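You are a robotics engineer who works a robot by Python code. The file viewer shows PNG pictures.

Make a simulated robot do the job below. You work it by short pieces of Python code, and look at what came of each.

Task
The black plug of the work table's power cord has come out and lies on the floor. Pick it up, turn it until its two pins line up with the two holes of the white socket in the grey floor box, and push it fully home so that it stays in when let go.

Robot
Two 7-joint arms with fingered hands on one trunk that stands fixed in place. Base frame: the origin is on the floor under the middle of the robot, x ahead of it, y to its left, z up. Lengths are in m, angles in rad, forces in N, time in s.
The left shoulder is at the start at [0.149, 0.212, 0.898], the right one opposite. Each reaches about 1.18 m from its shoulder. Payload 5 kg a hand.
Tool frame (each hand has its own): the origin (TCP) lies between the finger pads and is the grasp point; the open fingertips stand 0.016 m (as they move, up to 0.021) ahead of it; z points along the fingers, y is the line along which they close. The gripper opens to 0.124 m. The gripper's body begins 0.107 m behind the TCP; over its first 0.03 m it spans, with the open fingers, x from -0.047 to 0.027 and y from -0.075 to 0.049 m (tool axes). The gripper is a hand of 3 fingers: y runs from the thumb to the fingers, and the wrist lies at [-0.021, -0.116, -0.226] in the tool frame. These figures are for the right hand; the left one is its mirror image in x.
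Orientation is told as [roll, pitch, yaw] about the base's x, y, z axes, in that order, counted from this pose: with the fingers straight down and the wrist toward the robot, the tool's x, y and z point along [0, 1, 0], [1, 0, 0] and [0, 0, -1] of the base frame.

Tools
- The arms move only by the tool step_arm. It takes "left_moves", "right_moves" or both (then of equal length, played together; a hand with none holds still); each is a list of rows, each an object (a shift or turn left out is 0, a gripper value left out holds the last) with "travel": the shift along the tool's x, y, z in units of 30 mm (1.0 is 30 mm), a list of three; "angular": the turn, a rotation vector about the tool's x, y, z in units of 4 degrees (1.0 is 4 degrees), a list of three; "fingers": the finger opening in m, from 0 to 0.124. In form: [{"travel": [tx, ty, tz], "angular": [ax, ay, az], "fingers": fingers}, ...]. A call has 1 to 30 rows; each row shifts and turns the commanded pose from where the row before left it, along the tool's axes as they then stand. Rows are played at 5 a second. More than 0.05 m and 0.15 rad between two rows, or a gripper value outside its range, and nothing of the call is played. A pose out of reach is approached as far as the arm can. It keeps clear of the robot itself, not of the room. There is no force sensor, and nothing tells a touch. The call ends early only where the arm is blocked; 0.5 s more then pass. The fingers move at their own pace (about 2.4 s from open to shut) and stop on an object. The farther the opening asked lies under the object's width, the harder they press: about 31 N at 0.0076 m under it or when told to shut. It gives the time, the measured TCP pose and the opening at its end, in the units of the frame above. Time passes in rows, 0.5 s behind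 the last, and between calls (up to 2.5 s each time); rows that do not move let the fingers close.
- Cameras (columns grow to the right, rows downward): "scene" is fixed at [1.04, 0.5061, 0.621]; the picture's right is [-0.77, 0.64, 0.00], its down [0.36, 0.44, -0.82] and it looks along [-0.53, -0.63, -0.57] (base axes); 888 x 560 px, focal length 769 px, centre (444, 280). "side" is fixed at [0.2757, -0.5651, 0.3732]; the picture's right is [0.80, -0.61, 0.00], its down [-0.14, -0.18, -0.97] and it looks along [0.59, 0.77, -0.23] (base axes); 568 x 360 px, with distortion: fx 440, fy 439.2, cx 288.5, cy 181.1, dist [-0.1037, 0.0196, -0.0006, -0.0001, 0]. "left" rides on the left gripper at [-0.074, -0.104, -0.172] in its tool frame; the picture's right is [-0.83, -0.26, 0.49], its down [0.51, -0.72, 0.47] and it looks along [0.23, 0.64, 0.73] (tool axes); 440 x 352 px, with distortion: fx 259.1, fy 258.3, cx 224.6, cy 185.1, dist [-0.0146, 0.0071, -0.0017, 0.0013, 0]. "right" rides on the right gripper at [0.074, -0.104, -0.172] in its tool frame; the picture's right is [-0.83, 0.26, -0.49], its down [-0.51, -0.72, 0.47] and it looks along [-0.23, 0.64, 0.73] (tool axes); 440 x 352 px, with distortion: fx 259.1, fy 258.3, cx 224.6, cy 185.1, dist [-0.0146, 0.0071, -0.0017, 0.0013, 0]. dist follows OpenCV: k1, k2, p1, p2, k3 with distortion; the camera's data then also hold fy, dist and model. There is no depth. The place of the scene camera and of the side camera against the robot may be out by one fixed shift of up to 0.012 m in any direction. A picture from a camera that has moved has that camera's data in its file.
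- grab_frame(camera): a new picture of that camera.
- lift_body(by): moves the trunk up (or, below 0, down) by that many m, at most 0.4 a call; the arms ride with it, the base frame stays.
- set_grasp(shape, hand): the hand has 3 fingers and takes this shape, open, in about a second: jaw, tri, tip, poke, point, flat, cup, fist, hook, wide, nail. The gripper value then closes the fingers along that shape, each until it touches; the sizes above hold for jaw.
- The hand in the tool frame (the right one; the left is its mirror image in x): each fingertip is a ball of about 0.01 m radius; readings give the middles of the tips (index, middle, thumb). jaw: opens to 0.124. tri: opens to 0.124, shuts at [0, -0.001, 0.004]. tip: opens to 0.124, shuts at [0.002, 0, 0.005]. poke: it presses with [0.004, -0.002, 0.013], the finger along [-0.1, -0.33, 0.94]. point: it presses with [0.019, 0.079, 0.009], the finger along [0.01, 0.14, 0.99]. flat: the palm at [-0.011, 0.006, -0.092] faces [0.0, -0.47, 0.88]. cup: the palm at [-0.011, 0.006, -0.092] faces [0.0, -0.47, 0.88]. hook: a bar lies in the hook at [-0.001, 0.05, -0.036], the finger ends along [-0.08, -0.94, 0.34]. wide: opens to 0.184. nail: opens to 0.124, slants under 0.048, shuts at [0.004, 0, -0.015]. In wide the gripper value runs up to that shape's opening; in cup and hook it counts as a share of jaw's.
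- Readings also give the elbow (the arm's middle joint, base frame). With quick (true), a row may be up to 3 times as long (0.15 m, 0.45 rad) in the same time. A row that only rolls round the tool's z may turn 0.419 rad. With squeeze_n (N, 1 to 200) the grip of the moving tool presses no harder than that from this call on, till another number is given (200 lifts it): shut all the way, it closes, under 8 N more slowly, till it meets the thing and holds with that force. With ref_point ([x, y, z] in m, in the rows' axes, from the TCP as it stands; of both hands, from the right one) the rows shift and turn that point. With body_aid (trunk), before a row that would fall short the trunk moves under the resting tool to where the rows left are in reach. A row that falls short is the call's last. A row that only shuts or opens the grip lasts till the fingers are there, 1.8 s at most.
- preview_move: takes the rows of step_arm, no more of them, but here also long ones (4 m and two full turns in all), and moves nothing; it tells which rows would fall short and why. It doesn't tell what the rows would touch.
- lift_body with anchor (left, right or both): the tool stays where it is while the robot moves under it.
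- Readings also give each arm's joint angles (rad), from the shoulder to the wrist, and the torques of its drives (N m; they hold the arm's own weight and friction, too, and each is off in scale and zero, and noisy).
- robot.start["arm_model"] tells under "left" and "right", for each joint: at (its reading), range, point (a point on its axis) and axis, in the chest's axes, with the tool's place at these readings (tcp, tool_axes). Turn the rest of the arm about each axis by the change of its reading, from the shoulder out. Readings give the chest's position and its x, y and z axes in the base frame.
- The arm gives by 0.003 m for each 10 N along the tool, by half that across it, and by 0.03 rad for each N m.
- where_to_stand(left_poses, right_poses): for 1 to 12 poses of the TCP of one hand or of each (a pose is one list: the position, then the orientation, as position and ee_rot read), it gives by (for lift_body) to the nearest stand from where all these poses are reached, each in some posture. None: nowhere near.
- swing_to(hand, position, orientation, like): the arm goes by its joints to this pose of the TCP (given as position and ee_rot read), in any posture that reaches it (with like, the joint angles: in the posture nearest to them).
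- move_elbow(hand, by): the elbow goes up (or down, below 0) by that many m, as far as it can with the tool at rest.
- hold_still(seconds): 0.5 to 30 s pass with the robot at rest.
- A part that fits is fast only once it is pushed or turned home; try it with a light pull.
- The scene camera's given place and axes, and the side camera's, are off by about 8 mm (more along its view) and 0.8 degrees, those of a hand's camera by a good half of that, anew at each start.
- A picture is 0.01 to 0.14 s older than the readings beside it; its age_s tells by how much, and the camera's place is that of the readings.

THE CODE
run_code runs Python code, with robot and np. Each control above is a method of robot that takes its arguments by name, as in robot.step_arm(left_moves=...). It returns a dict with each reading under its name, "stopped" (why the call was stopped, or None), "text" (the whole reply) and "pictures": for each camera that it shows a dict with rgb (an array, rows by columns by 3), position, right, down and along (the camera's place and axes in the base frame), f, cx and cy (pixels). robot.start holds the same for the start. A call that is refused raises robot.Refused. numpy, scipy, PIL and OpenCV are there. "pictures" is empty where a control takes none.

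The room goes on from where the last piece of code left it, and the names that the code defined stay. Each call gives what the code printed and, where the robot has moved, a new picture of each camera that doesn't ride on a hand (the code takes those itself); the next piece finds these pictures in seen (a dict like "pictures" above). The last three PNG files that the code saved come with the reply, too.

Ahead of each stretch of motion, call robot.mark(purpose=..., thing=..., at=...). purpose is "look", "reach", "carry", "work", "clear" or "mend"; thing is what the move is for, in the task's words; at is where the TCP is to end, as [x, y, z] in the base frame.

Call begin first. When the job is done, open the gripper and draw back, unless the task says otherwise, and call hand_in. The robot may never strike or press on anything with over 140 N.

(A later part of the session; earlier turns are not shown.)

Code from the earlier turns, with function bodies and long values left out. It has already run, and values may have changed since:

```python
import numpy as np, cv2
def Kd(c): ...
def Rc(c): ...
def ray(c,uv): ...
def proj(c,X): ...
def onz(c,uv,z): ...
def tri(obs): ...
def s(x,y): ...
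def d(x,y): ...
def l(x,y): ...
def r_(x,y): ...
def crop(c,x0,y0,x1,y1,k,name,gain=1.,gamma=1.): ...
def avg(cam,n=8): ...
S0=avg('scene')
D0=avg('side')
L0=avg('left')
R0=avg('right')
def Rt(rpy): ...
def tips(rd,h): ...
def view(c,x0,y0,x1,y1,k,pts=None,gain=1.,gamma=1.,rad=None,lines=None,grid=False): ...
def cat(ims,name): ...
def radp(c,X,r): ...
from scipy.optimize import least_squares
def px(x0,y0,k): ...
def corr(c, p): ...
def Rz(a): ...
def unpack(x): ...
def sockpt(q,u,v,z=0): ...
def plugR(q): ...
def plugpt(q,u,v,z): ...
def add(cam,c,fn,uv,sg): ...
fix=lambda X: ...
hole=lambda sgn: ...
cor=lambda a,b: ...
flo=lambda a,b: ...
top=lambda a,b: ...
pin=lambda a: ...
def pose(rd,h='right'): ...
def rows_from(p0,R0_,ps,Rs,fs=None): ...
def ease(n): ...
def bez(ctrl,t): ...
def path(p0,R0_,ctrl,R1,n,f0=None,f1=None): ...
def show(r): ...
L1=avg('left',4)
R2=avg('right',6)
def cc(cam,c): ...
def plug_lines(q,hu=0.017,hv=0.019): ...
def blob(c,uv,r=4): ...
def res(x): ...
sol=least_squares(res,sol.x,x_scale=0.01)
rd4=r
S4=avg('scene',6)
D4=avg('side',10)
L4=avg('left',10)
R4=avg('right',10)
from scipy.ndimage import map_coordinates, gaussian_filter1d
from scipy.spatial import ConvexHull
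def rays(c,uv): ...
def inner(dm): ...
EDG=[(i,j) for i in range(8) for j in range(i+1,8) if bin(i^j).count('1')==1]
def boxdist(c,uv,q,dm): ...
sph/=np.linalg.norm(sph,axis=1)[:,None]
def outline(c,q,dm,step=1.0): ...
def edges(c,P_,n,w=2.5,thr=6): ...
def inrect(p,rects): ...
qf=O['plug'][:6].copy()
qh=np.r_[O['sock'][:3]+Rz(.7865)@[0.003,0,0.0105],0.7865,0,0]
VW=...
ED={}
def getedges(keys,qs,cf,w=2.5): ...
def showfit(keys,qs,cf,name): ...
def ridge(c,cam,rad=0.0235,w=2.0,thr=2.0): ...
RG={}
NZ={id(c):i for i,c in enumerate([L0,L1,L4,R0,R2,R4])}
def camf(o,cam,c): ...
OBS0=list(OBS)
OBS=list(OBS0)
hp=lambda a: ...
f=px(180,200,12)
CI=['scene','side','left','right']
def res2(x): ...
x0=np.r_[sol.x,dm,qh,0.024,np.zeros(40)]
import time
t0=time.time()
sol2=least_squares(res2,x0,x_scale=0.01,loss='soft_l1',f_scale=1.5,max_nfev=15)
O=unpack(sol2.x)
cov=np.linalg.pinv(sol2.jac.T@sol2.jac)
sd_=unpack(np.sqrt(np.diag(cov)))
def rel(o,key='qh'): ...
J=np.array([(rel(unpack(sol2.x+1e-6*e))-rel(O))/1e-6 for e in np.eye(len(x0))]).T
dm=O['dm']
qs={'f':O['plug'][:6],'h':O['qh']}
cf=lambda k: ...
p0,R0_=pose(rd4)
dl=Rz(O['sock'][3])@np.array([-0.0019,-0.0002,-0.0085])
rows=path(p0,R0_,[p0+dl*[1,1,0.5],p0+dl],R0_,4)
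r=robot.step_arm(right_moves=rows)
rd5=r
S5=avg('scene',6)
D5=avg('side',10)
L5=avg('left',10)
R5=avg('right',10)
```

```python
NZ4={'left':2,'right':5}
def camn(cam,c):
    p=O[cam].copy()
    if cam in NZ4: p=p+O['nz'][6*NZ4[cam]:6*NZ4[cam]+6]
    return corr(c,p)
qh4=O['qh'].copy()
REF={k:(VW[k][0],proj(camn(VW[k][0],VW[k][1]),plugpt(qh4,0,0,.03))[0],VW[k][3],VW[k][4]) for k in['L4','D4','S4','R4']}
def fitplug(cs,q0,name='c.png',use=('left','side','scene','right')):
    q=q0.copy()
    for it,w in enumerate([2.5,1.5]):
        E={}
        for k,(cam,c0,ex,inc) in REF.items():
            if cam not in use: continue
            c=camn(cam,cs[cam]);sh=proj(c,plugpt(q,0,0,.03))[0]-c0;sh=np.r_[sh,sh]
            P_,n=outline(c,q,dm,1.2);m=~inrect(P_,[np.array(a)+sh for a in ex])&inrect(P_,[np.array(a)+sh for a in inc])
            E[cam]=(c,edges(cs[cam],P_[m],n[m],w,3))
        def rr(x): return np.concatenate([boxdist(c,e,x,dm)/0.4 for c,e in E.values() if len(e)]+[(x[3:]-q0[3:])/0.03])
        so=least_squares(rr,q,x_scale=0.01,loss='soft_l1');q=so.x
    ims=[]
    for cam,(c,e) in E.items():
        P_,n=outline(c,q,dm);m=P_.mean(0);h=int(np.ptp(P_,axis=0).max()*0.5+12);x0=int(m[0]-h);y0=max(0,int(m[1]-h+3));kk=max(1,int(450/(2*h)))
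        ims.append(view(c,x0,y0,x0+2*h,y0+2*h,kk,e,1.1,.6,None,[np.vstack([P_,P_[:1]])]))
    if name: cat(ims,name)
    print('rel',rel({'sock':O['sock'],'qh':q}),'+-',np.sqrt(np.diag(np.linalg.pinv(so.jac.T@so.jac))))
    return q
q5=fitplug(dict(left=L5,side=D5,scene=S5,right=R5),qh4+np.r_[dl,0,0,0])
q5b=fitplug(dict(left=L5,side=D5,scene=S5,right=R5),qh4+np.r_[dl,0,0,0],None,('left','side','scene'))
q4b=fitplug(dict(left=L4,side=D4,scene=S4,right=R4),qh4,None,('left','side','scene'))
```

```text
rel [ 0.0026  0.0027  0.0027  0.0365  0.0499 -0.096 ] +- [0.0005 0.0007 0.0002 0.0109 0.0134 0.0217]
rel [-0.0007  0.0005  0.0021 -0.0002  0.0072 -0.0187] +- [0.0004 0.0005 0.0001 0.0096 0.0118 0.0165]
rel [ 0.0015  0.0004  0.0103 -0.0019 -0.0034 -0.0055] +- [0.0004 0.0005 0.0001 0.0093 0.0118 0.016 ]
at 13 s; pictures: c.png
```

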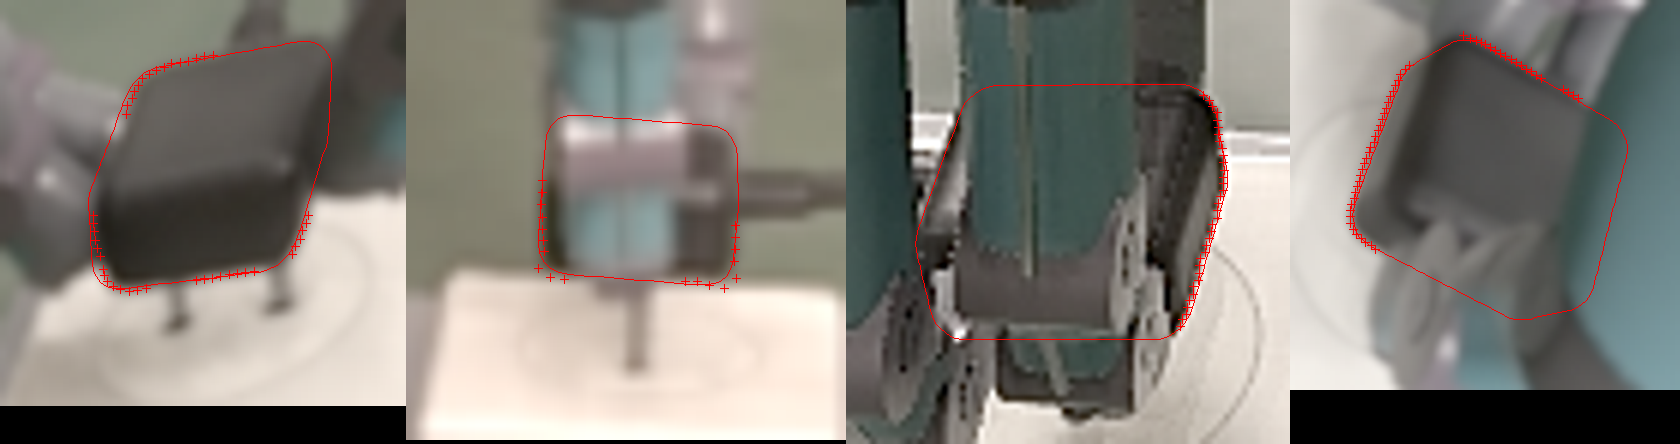

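```python
p0,R0_=pose(rd5)
dl=Rz(O['sock'][3])@np.array([0.0002,-0.0003,-0.021])
robot.mark(purpose='work',thing='black plug into the white socket',at=[float(v) for v in p0+dl])
ps=[p0+np.r_[dl[:2],-z] for z in [0.002,0.004,0.0065,0.0095,0.0125,0.0155,0.0185,0.021]]
rows=rows_from(p0,R0_,ps,[R0_]*len(ps))
r=robot.step_arm(right_moves=rows);show(r);rd6=r
S6=avg('scene',6);D6=avg('side',10);L6=avg('left',10);R6=avg('right',10)
cat([crop(R6,170,190,290,310,6,None,1.1,.7),crop(S6,215,430,335,560,6,None,1.1,.7)],'a.png')
cat([crop(D6,312,218,348,256,20,None,1.0,.8),crop(L6,330,5,390,60,14,None,1.0,.9)],'b.png')
print(Rz(O['sock'][3]).T@(pose(rd6)[0]-p0))
q6=fitplug(dict(left=L6,side=D6,scene=S6,right=R6),q5b+np.r_[pose(rd6)[0]-p0,0,0,0],'c.png',('left','side','scene'))
```

```text
t 14.8
stopped None
right_position [0.8598, 0.0592, 0.053]
right_ee_rot [-0.005, 0.006, 0.793]
right_width 0.0288
right_fingertips [[0.0081, 0.0224, 0.0052], [-0.0149, 0.0236, 0.004], [0.0001, -0.0258, 0.0029]]
right_joint angles [1.379, 0.159, -0.864, 1.009, 0.693, -0.693, -0.283]
right_joint torques [35.53, -1.9, 7.37, 10.26, -0.62, 1.67, -0.01]
right_elbow [0.4412, -0.2592, 0.4196]
left_position [0.6281, 0.2962, 0.1495]
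left_ee_rot [-0.002, -0.001, -0.001]
chest position [0.156, 0.0002, 0.8275]
trunk travel left (down, up) [0.0, 0.563]
[ 0.0001  0.0001 -0.0156]
rel [ 0.0001  0.0013 -0.0126  0.0044  0.0373 -0.0119] +- [0.0004 0.0006 0.0001 0.0096 0.0123 0.0165]
at 15 s; pictures: scene, side, a.png, b.png, c.png
```

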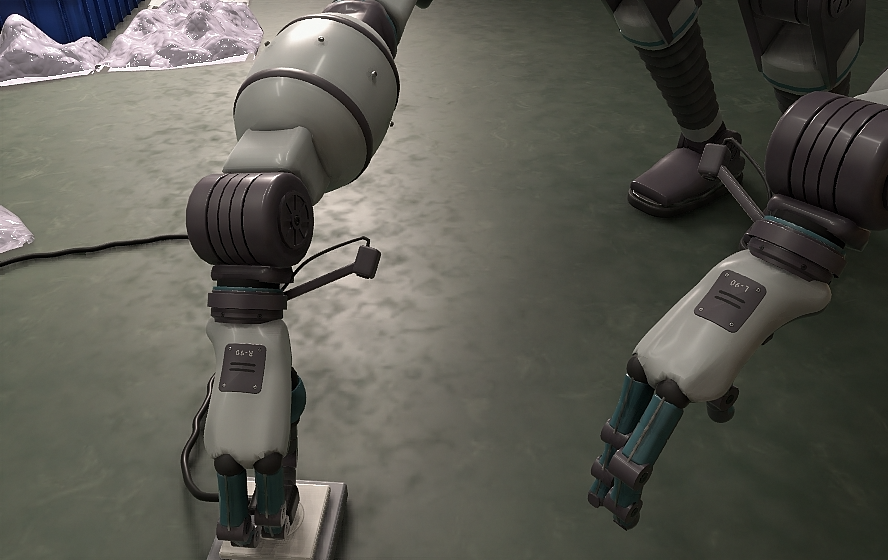

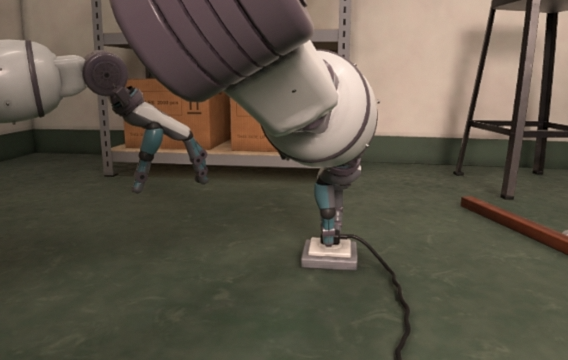

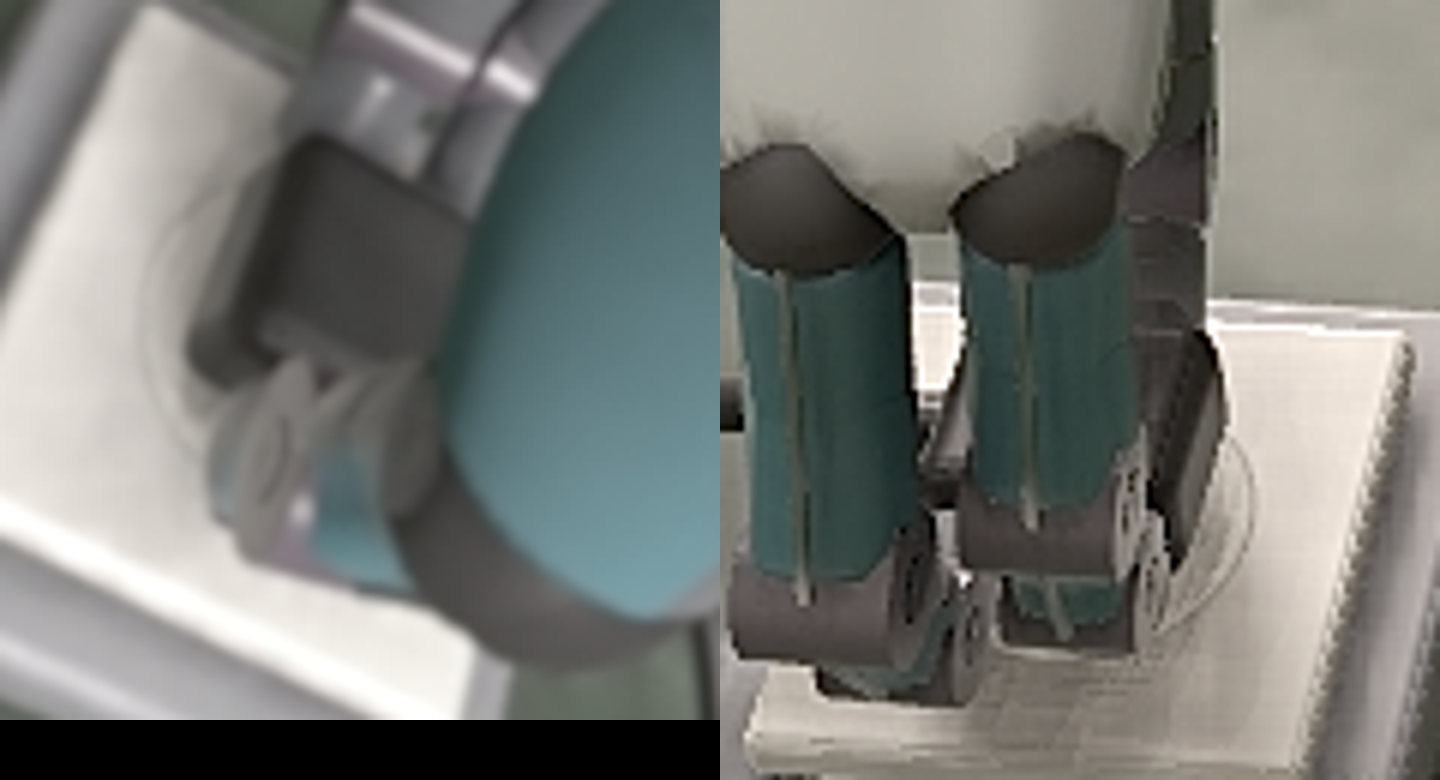

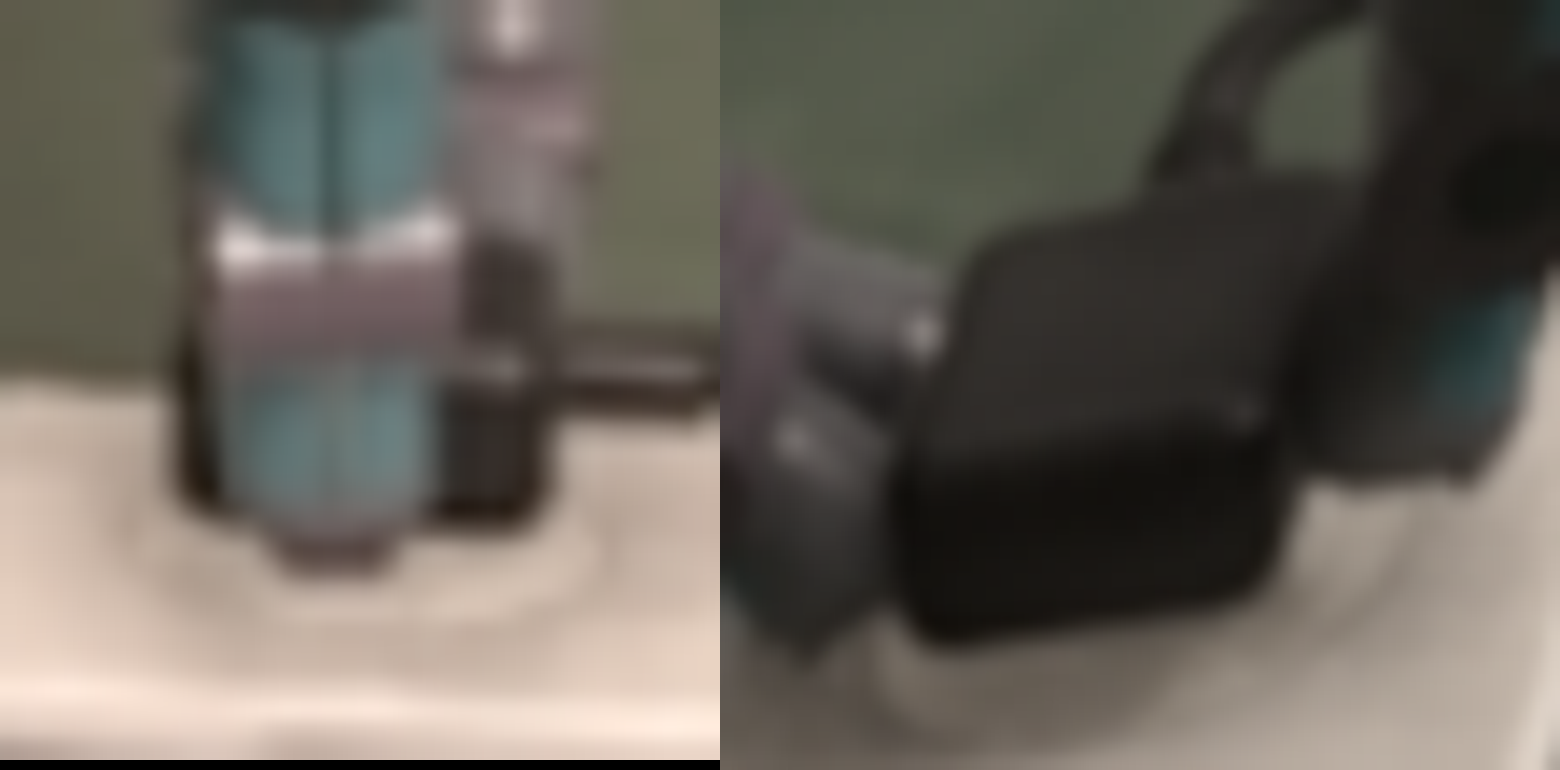

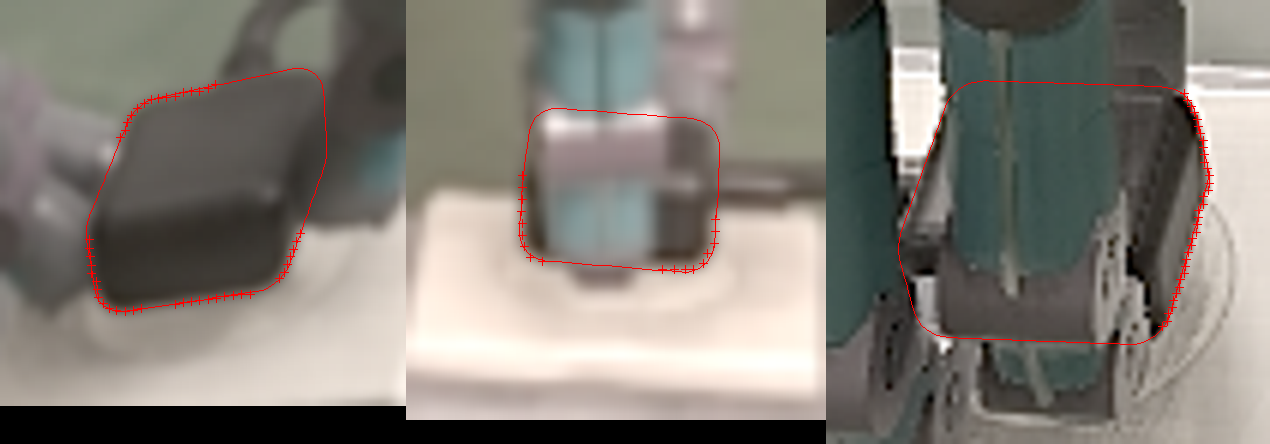

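```python
p0,R0_=pose(rd6)
robot.mark(purpose='work',thing='black plug into the white socket',at=[float(v) for v in p0+[0,0,-0.0065]])
ps=[p0+[0,0,-z] for z in [0.0025,0.005,0.0075,0.0095,0.011]]
rows=rows_from(p0,R0_,ps,[R0_]*len(ps))
r=robot.step_arm(right_moves=rows);show(r);rd7=r
S7=avg('scene',6);D7=avg('side',10);L7=avg('left',10);R7=avg('right',10)
cat([crop(R7,170,190,290,310,6,None,1.1,.7),crop(S7,215,430,335,560,6,None,1.1,.7)],'a.png')
cat([crop(D7,312,218,348,256,20,None,1.0,.8),crop(L7,330,5,390,60,14,None,1.0,.9)],'b.png')
print(Rz(O['sock'][3]).T@(pose(rd7)[0]-p0))
q7=fitplug(dict(left=L7,side=D7,scene=S7,right=R7),np.r_[O['sock'][:2],q6[2]+(pose(rd7)[0]-p0)[2],O['sock'][3],0,0],'c.png',('left','side','scene'))
```

```text
t 16.0
stopped None
right_position [0.8635, 0.0603, 0.0455]
right_ee_rot [-0.007, 0.002, 0.791]
right_width 0.0291
right_fingertips [[0.0079, 0.022, 0.0044], [-0.014, 0.0227, 0.0042], [0.0001, -0.0267, 0.0026]]
right_joint angles [1.389, 0.154, -0.883, 0.977, 0.712, -0.667, -0.291]
right_joint torques [30.72, 0.08, 5.84, 7.29, -0.43, 0.56, -0.06]
right_elbow [0.4428, -0.2572, 0.4185]
left_position [0.6281, 0.2963, 0.1496]
left_ee_rot [-0.002, -0.001, -0.001]
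chest position [0.1559, 0.0003, 0.8275]
trunk travel left (down, up) [0.0, 0.563]
[ 0.0034 -0.0018 -0.0075]
rel [ 0.0001  0.0011 -0.0148 -0.0031  0.0355  0.0093] +- [0.0004 0.0006 0.0001 0.0099 0.0122 0.0164]
at 16 s; pictures: scene, side, a.png, b.png, c.png
```

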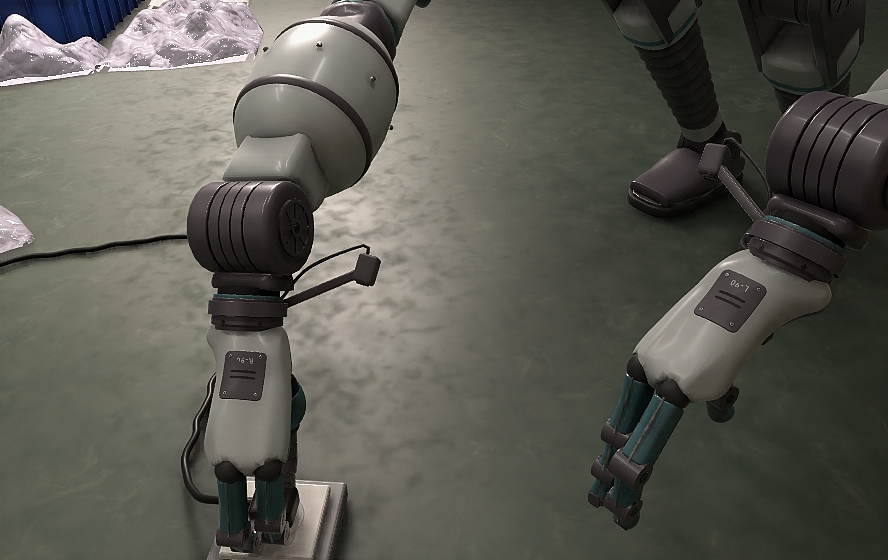

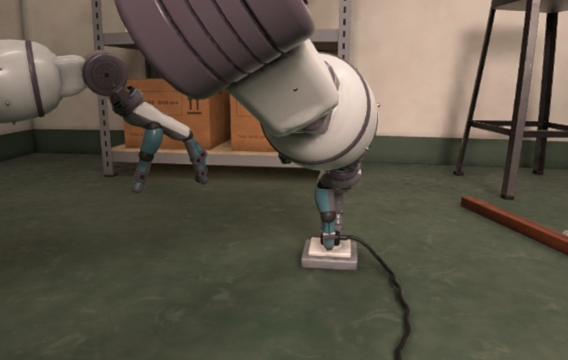

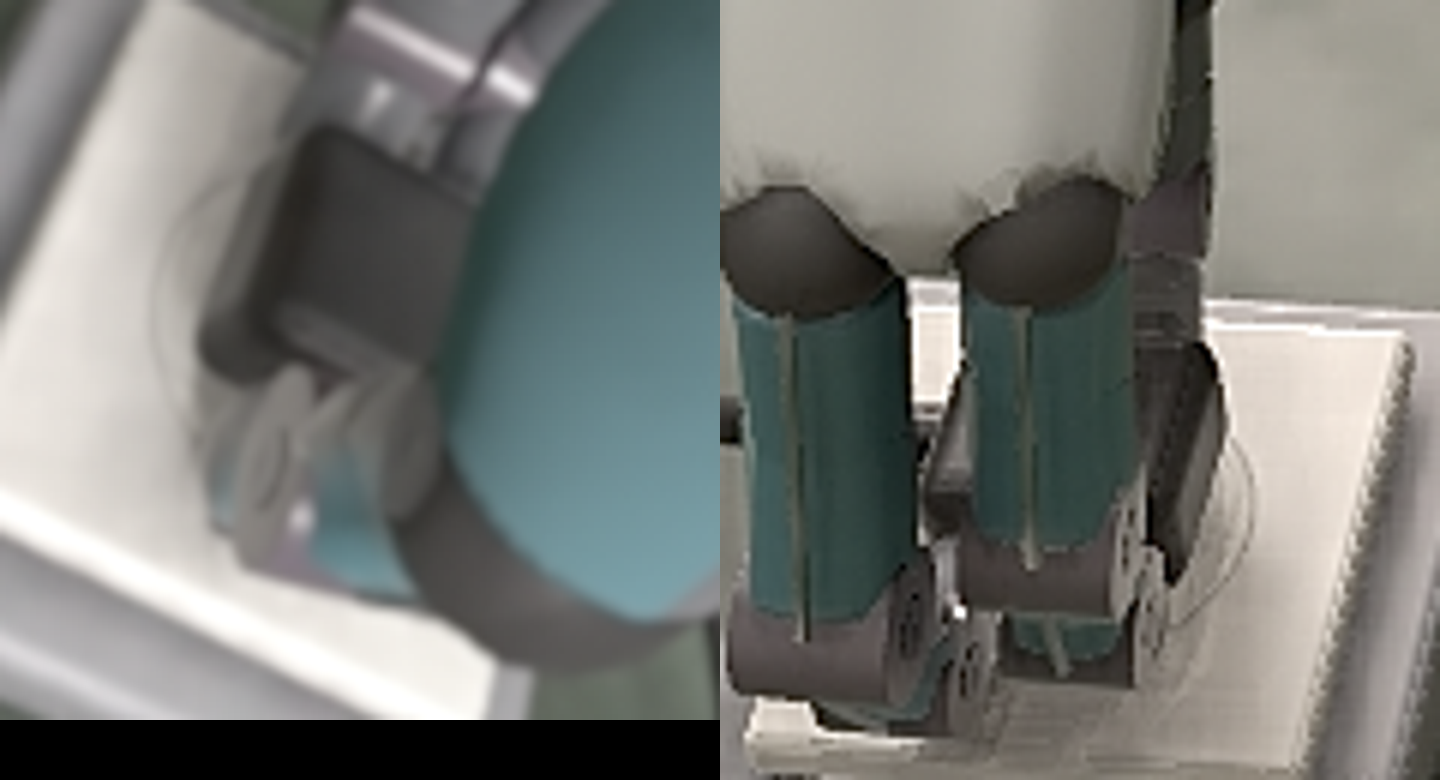

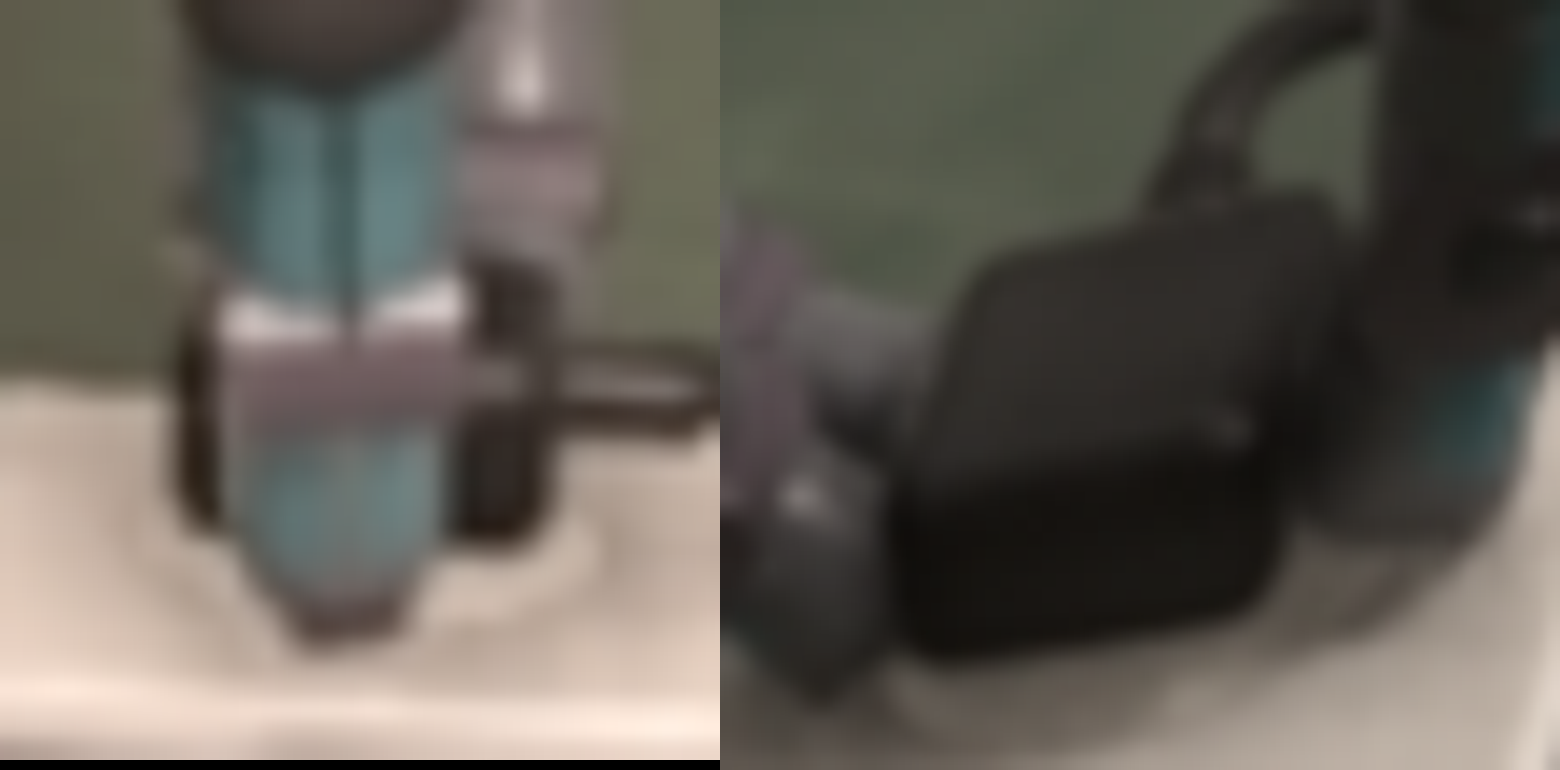

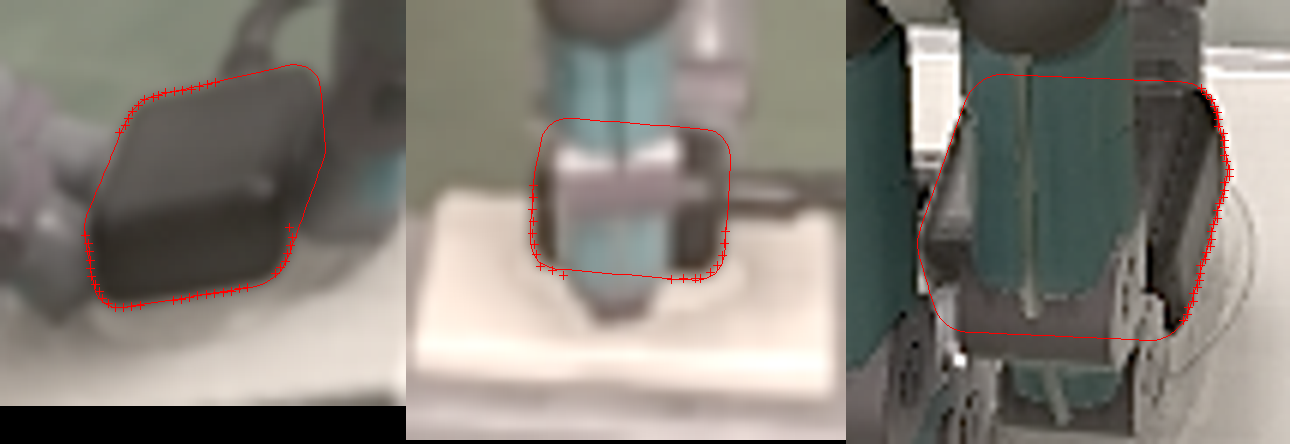

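```python
p0,R0_=pose(rd7)
robot.mark(purpose='reach',thing='top of the black plug',at=[0.861,0.060,0.082])
up=lambda z,**k:dict(travel=[0,0,-z/0.03],**k)
rows=[up(0.004),up(0.004),{'fingers':0.046},up(0.006),up(0.012),dict(travel=[0.001/0.03,0.001/0.03,-0.013/0.03]),up(0.006,fingers=0.03),{'fingers':0.0}]
r=robot.step_arm(right_moves=rows);show(r);rd8=r
S8=avg('scene',4);D8=avg('side',8);L8=avg('left',8);R8=avg('right',8)
T8=tips(rd8,'right');print(T8,(T8-O['sock'][:3])@Rz(O['sock'][3]))
cat([crop(R8,170,190,290,310,6,None,1.1,.7),crop(S8,215,430,335,560,6,None,1.1,.7)],'a.png')
cat([crop(D8,307,208,353,256,16,None,1.0,.8),crop(L8,325,0,395,60,13,None,1.0,.8)],'b.png')
q8=fitplug(dict(left=L8,side=D8,scene=S8,right=R8),np.r_[O['sock'][:2],q7[2],O['sock'][3],0,0],'c.png',('left','side','scene'))
```

```text
t 20.2
stopped None
right_position [0.8622, 0.0587, 0.0819]
right_ee_rot [-0.008, 0.002, 0.794]
right_width 0.0003
right_fingertips [[0.0095, 0.0053, 0.0047], [-0.0159, 0.004, 0.004], [0.0, -0.0079, 0.0035]]
right_joint angles [1.379, 0.19, -0.869, 1.103, 0.667, -0.749, -0.227]
right_joint torques [39.36, -3.35, 9.14, 14.78, 0.5, 1.26, 0.31]
right_elbow [0.4383, -0.2745, 0.4198]
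left_position [0.6282, 0.2962, 0.1487]
left_ee_rot [-0.002, 0.001, -0.001]
chest position [0.1576, 0.0007, 0.8268]
trunk travel left (down, up) [0.0, 0.563]
[[0.8592 0.0691 0.0771]
 [0.8764 0.0504 0.078 ]
 [0.8567 0.053  0.0784]] [[ 0.0054  0.0108  0.0478]
 [ 0.0044 -0.0146  0.0487]
 [-0.0077  0.0013  0.0491]]
rel [ 0.0006  0.001  -0.0147  0.0028  0.0295 -0.0093] +- [0.0006 0.0006 0.0002 0.0113 0.016  0.0195]
at 20 s; pictures: scene, side, a.png, b.png, c.png
```

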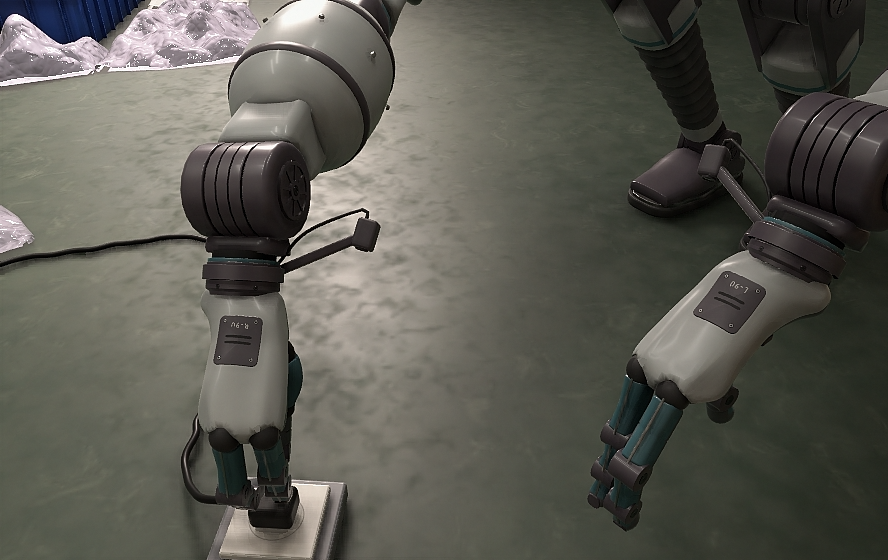

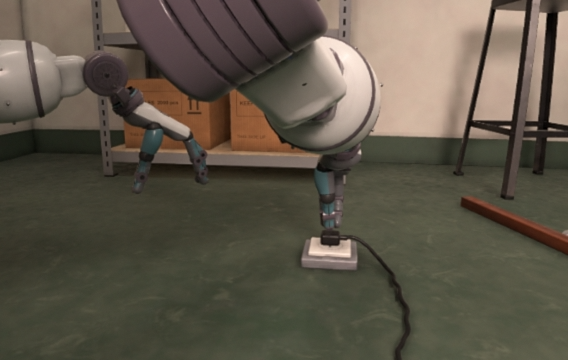

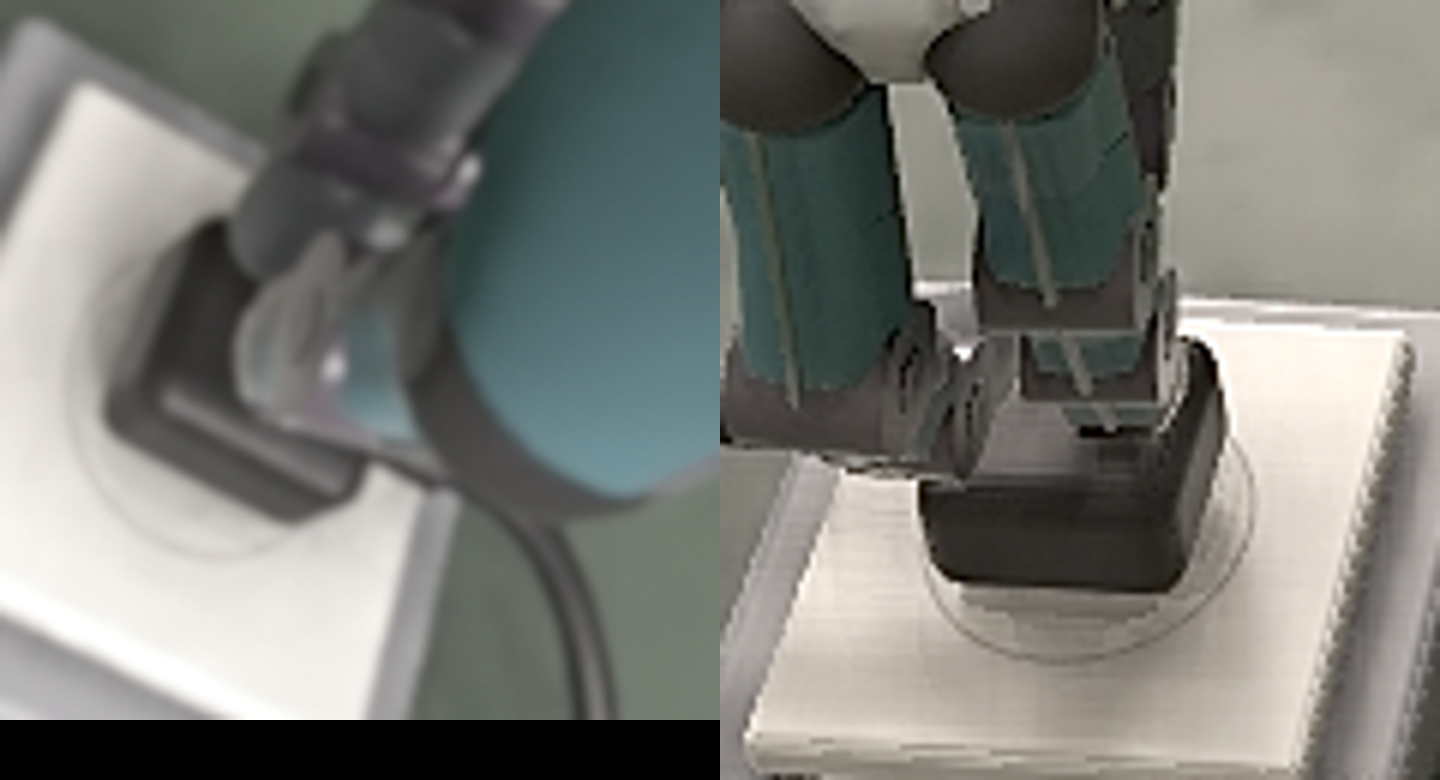

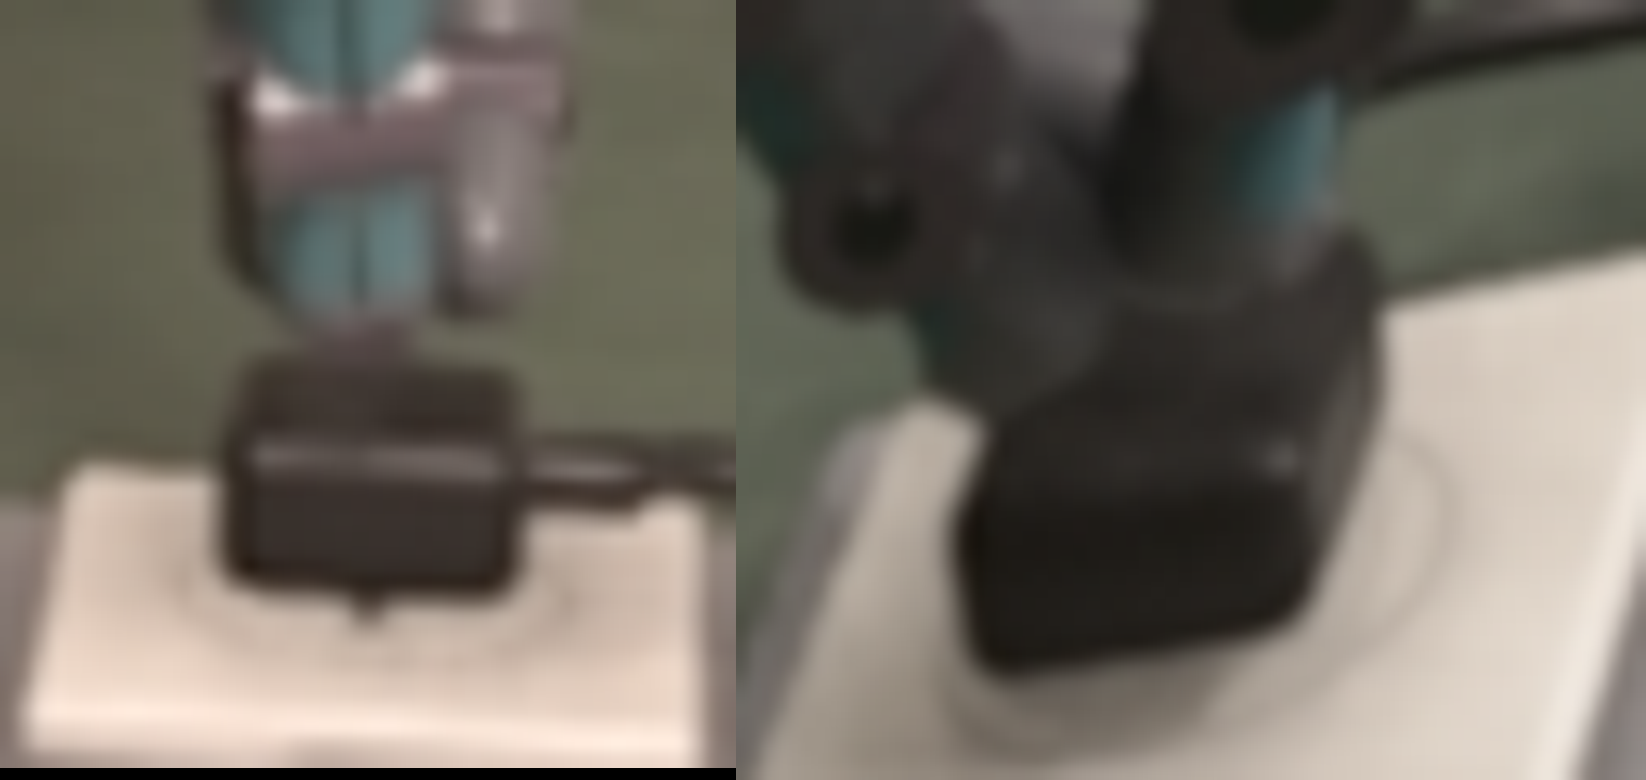

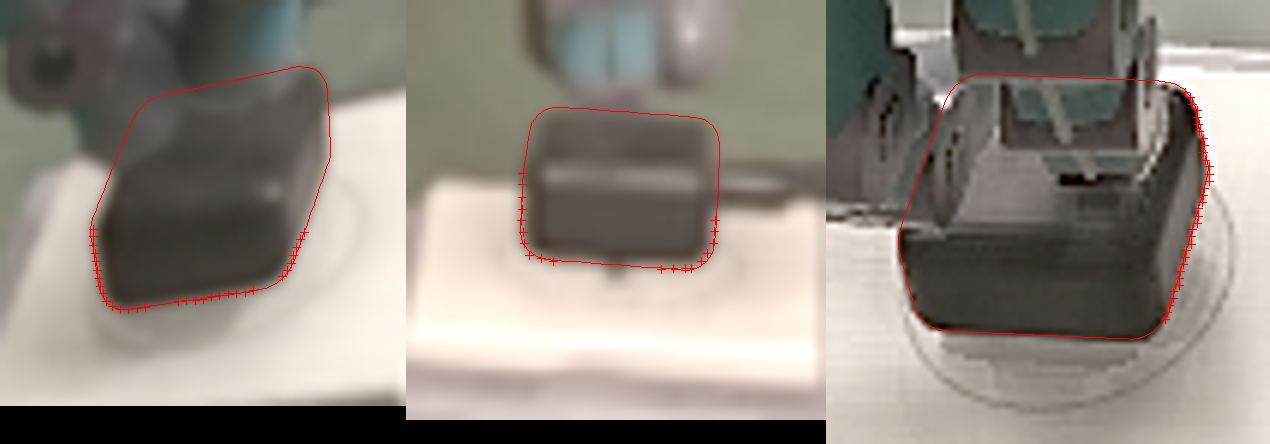

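```python
p0,R0_=pose(rd8)
robot.mark(purpose='work',thing='black plug into the white socket',at=[0.8615,0.0595,0.067])
side=Rz(O['sock'][3])@np.array([0,0.001,0])
ps=[p0+side+[0,0,-z] for z in [0.004,0.008,0.012,0.016,0.0195,0.023,0.026,0.028,0.028]]
r=robot.step_arm(right_moves=rows_from(p0,R0_,ps,[R0_]*len(ps)));show(r);rd9=r
S9=avg('scene',4);D9=avg('side',8);L9=avg('left',8);R9=avg('right',8)
T9=tips(rd9,'right');print((T9-O['sock'][:3])@Rz(O['sock'][3]))
cat([crop(R9,170,190,290,310,6,None,1.1,.7),crop(S9,215,430,335,560,6,None,1.1,.7)],'a.png')
cat([crop(D9,307,208,353,256,16,None,1.0,.8),crop(L9,325,0,395,60,13,None,1.0,.8)],'b.png')
q9=fitplug(dict(left=L9,side=D9,scene=S9,right=R9),np.r_[O['sock'][:2],q8[2]-0.003,O['sock'][3],0,0],'c.png',('left','side','scene'))
```

```text
t 22.3
stopped None
right_position [0.8627, 0.0631, 0.0685]
right_ee_rot [-0.006, -0.005, 0.794]
right_width 0.0003
right_fingertips [[0.0102, 0.0027, 0.0038], [-0.014, 0.0022, 0.0029], [0.0001, -0.006, 0.0024]]
right_joint angles [1.382, 0.171, -0.869, 1.047, 0.688, -0.712, -0.26]
right_joint torques [23.6, -1.38, 2.53, 3.5, -0.56, 0.17, -0.11]
right_elbow [0.4413, -0.2681, 0.4207]
left_position [0.6282, 0.297, 0.1513]
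left_ee_rot [0.0, -0.003, 0.0]
chest position [0.1555, 0.0004, 0.8296]
trunk travel left (down, up) [0.0, 0.563]
[[ 0.0063  0.0143  0.0353]
 [ 0.006  -0.0099  0.0364]
 [-0.0023  0.0041  0.0367]]
rel [-0.0004 -0.0012 -0.0192  0.0039 -0.0461  0.0159] +- [0.0007 0.0006 0.0002 0.0117 0.0191 0.0225]
at 22 s; pictures: scene, side, a.png, b.png, c.png
```

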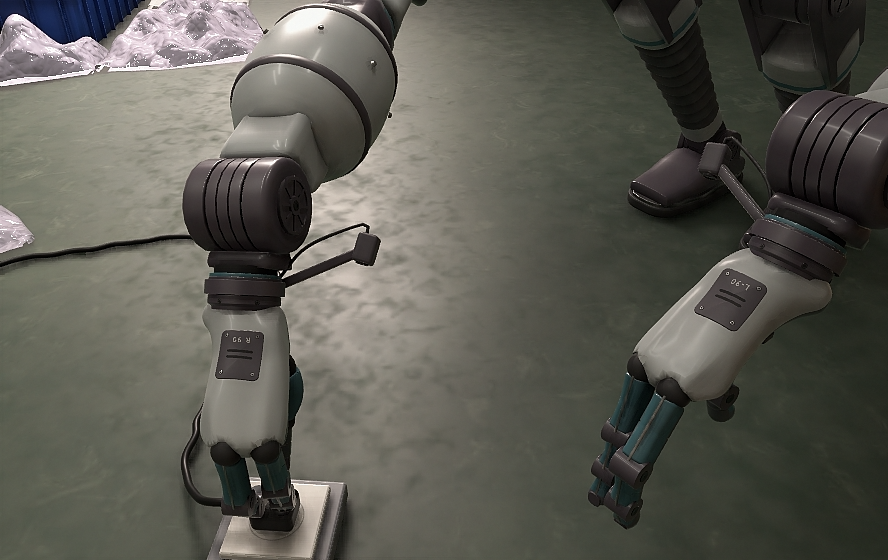

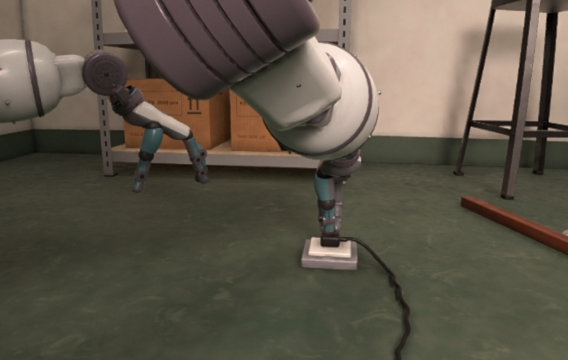

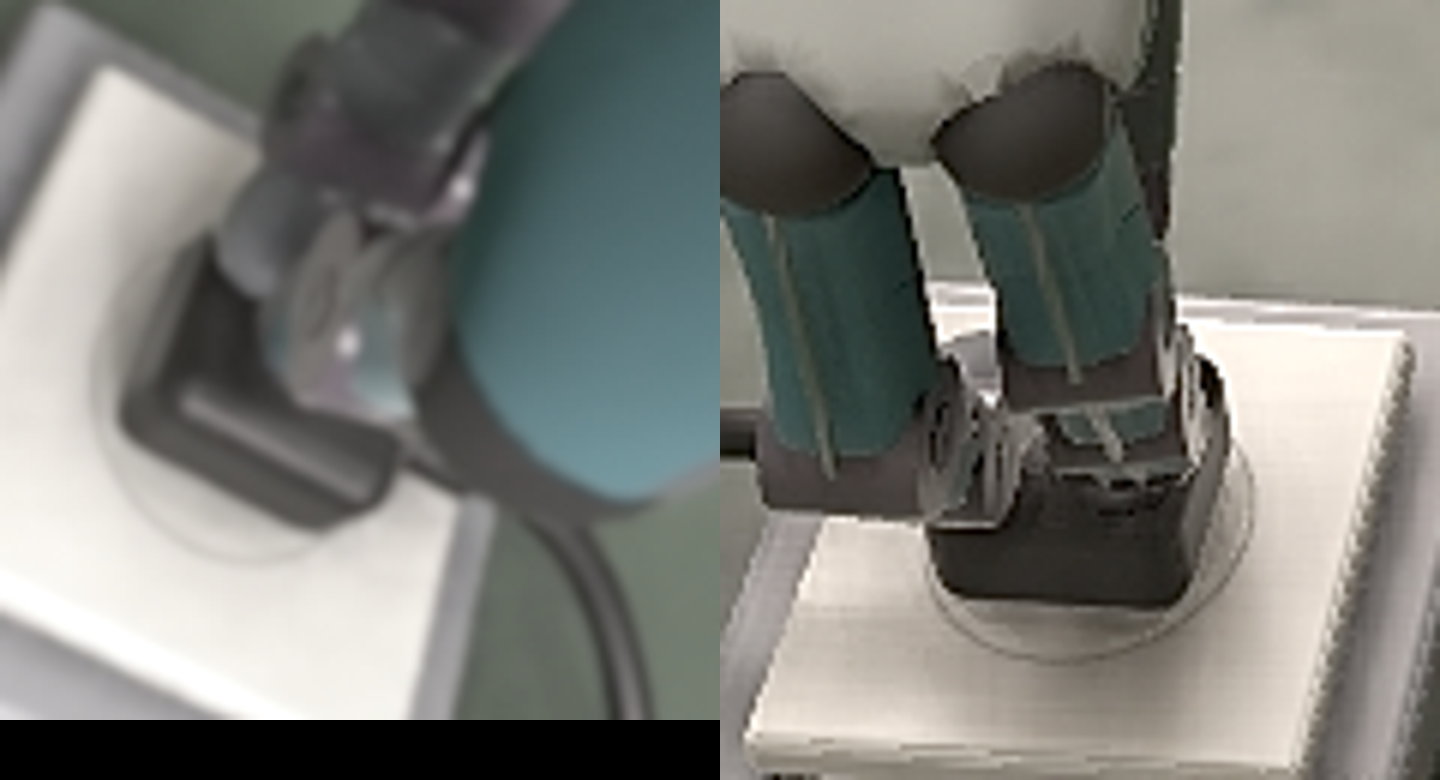

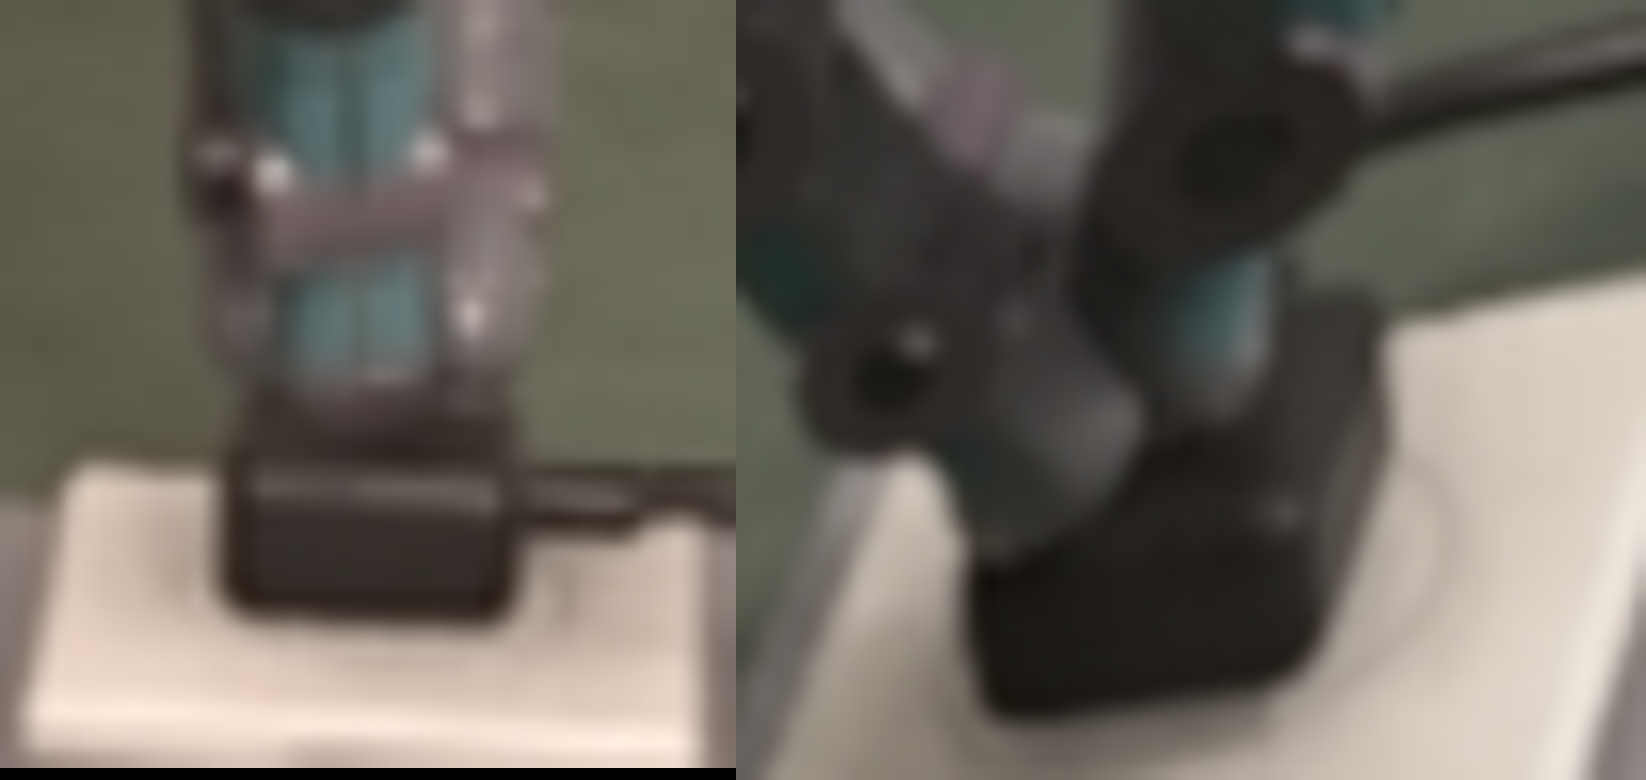

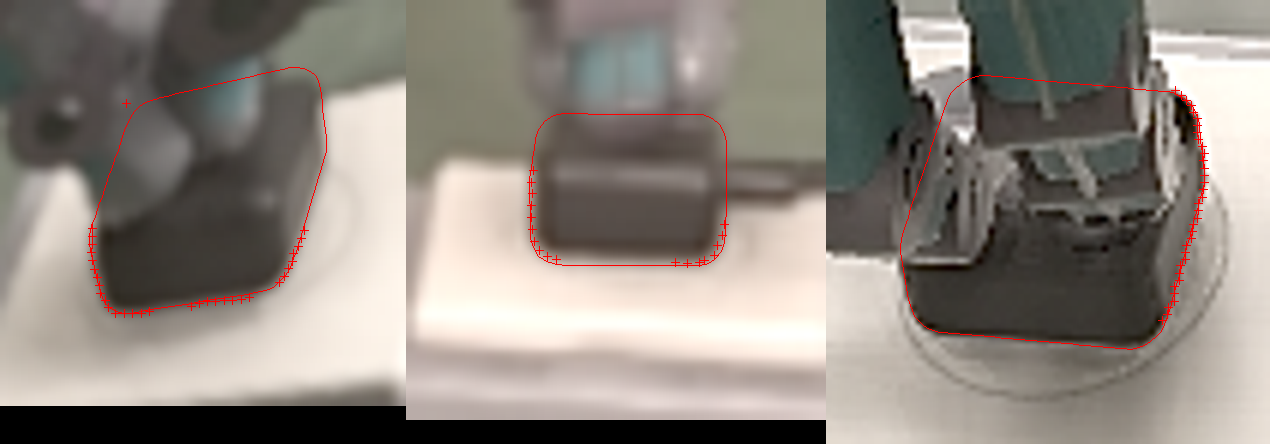

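```python
def depthfit(S,D,z0,name=None,full=False):
    q=np.r_[O['sock'][:2],O['sock'][2]+z0,O['sock'][3],0,0];out={};ims=[]
    for cam,c in[('scene',S),('side',D)]:
        c2=camn(cam,c);P_,n=outline(c2,q,dm,1.0)
        m=(n[:,1]>0.3) if not full else np.ones(len(n),bool)
        m|=(n[:,0]>0.8)&(cam=='scene')
        if cam=='side': m&=np.abs(P_[:,0]-329.7)>2
        e=edges(c,P_[m],n[m],2.0,8)
        f=lambda x:boxdist(c2,e,q+np.r_[Rz(q[3])@[0,x[1],x[0]],0,0,0],dm)/0.3
        so=least_squares(f,[0,0],x_scale=0.001,loss='soft_l1');out[cam]=(round((z0+so.x[0])*1000,2),round(so.x[1]*1000,2),len(e))
        qq=q+np.r_[Rz(q[3])@[0,so.x[1],so.x[0]],0,0,0];P_,n=outline(c2,qq,dm)
        m=P_.mean(0);h=int(np.ptp(P_,axis=0).max()*0.5+10);ims.append(view(c,int(m[0]-h),int(m[1]-h+3),int(m[0]+h),min(int(m[1]+h+3),c['rgb'].shape[0]),int(700/2/h),e,1.1,.7,None,[P_]))
    if name:cat(ims,name)
    return out
print(depthfit(S8,D8,-0.0147,'a.png'));print(depthfit(S9,D9,-0.0186,'b.png'));print(dm)
```

```text
{'scene': (np.float64(-15.84), np.float64(-0.2), 84), 'side': (np.float64(-14.56), np.float64(0.4), 18)}
{'scene': (np.float64(-19.34), np.float64(0.03), 84), 'side': (np.float64(-18.01), np.float64(0.56), 18)}
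[0.0177 0.0196 0.0191 0.0425 0.0058]
at 22 s; pictures: a.png, b.png
```

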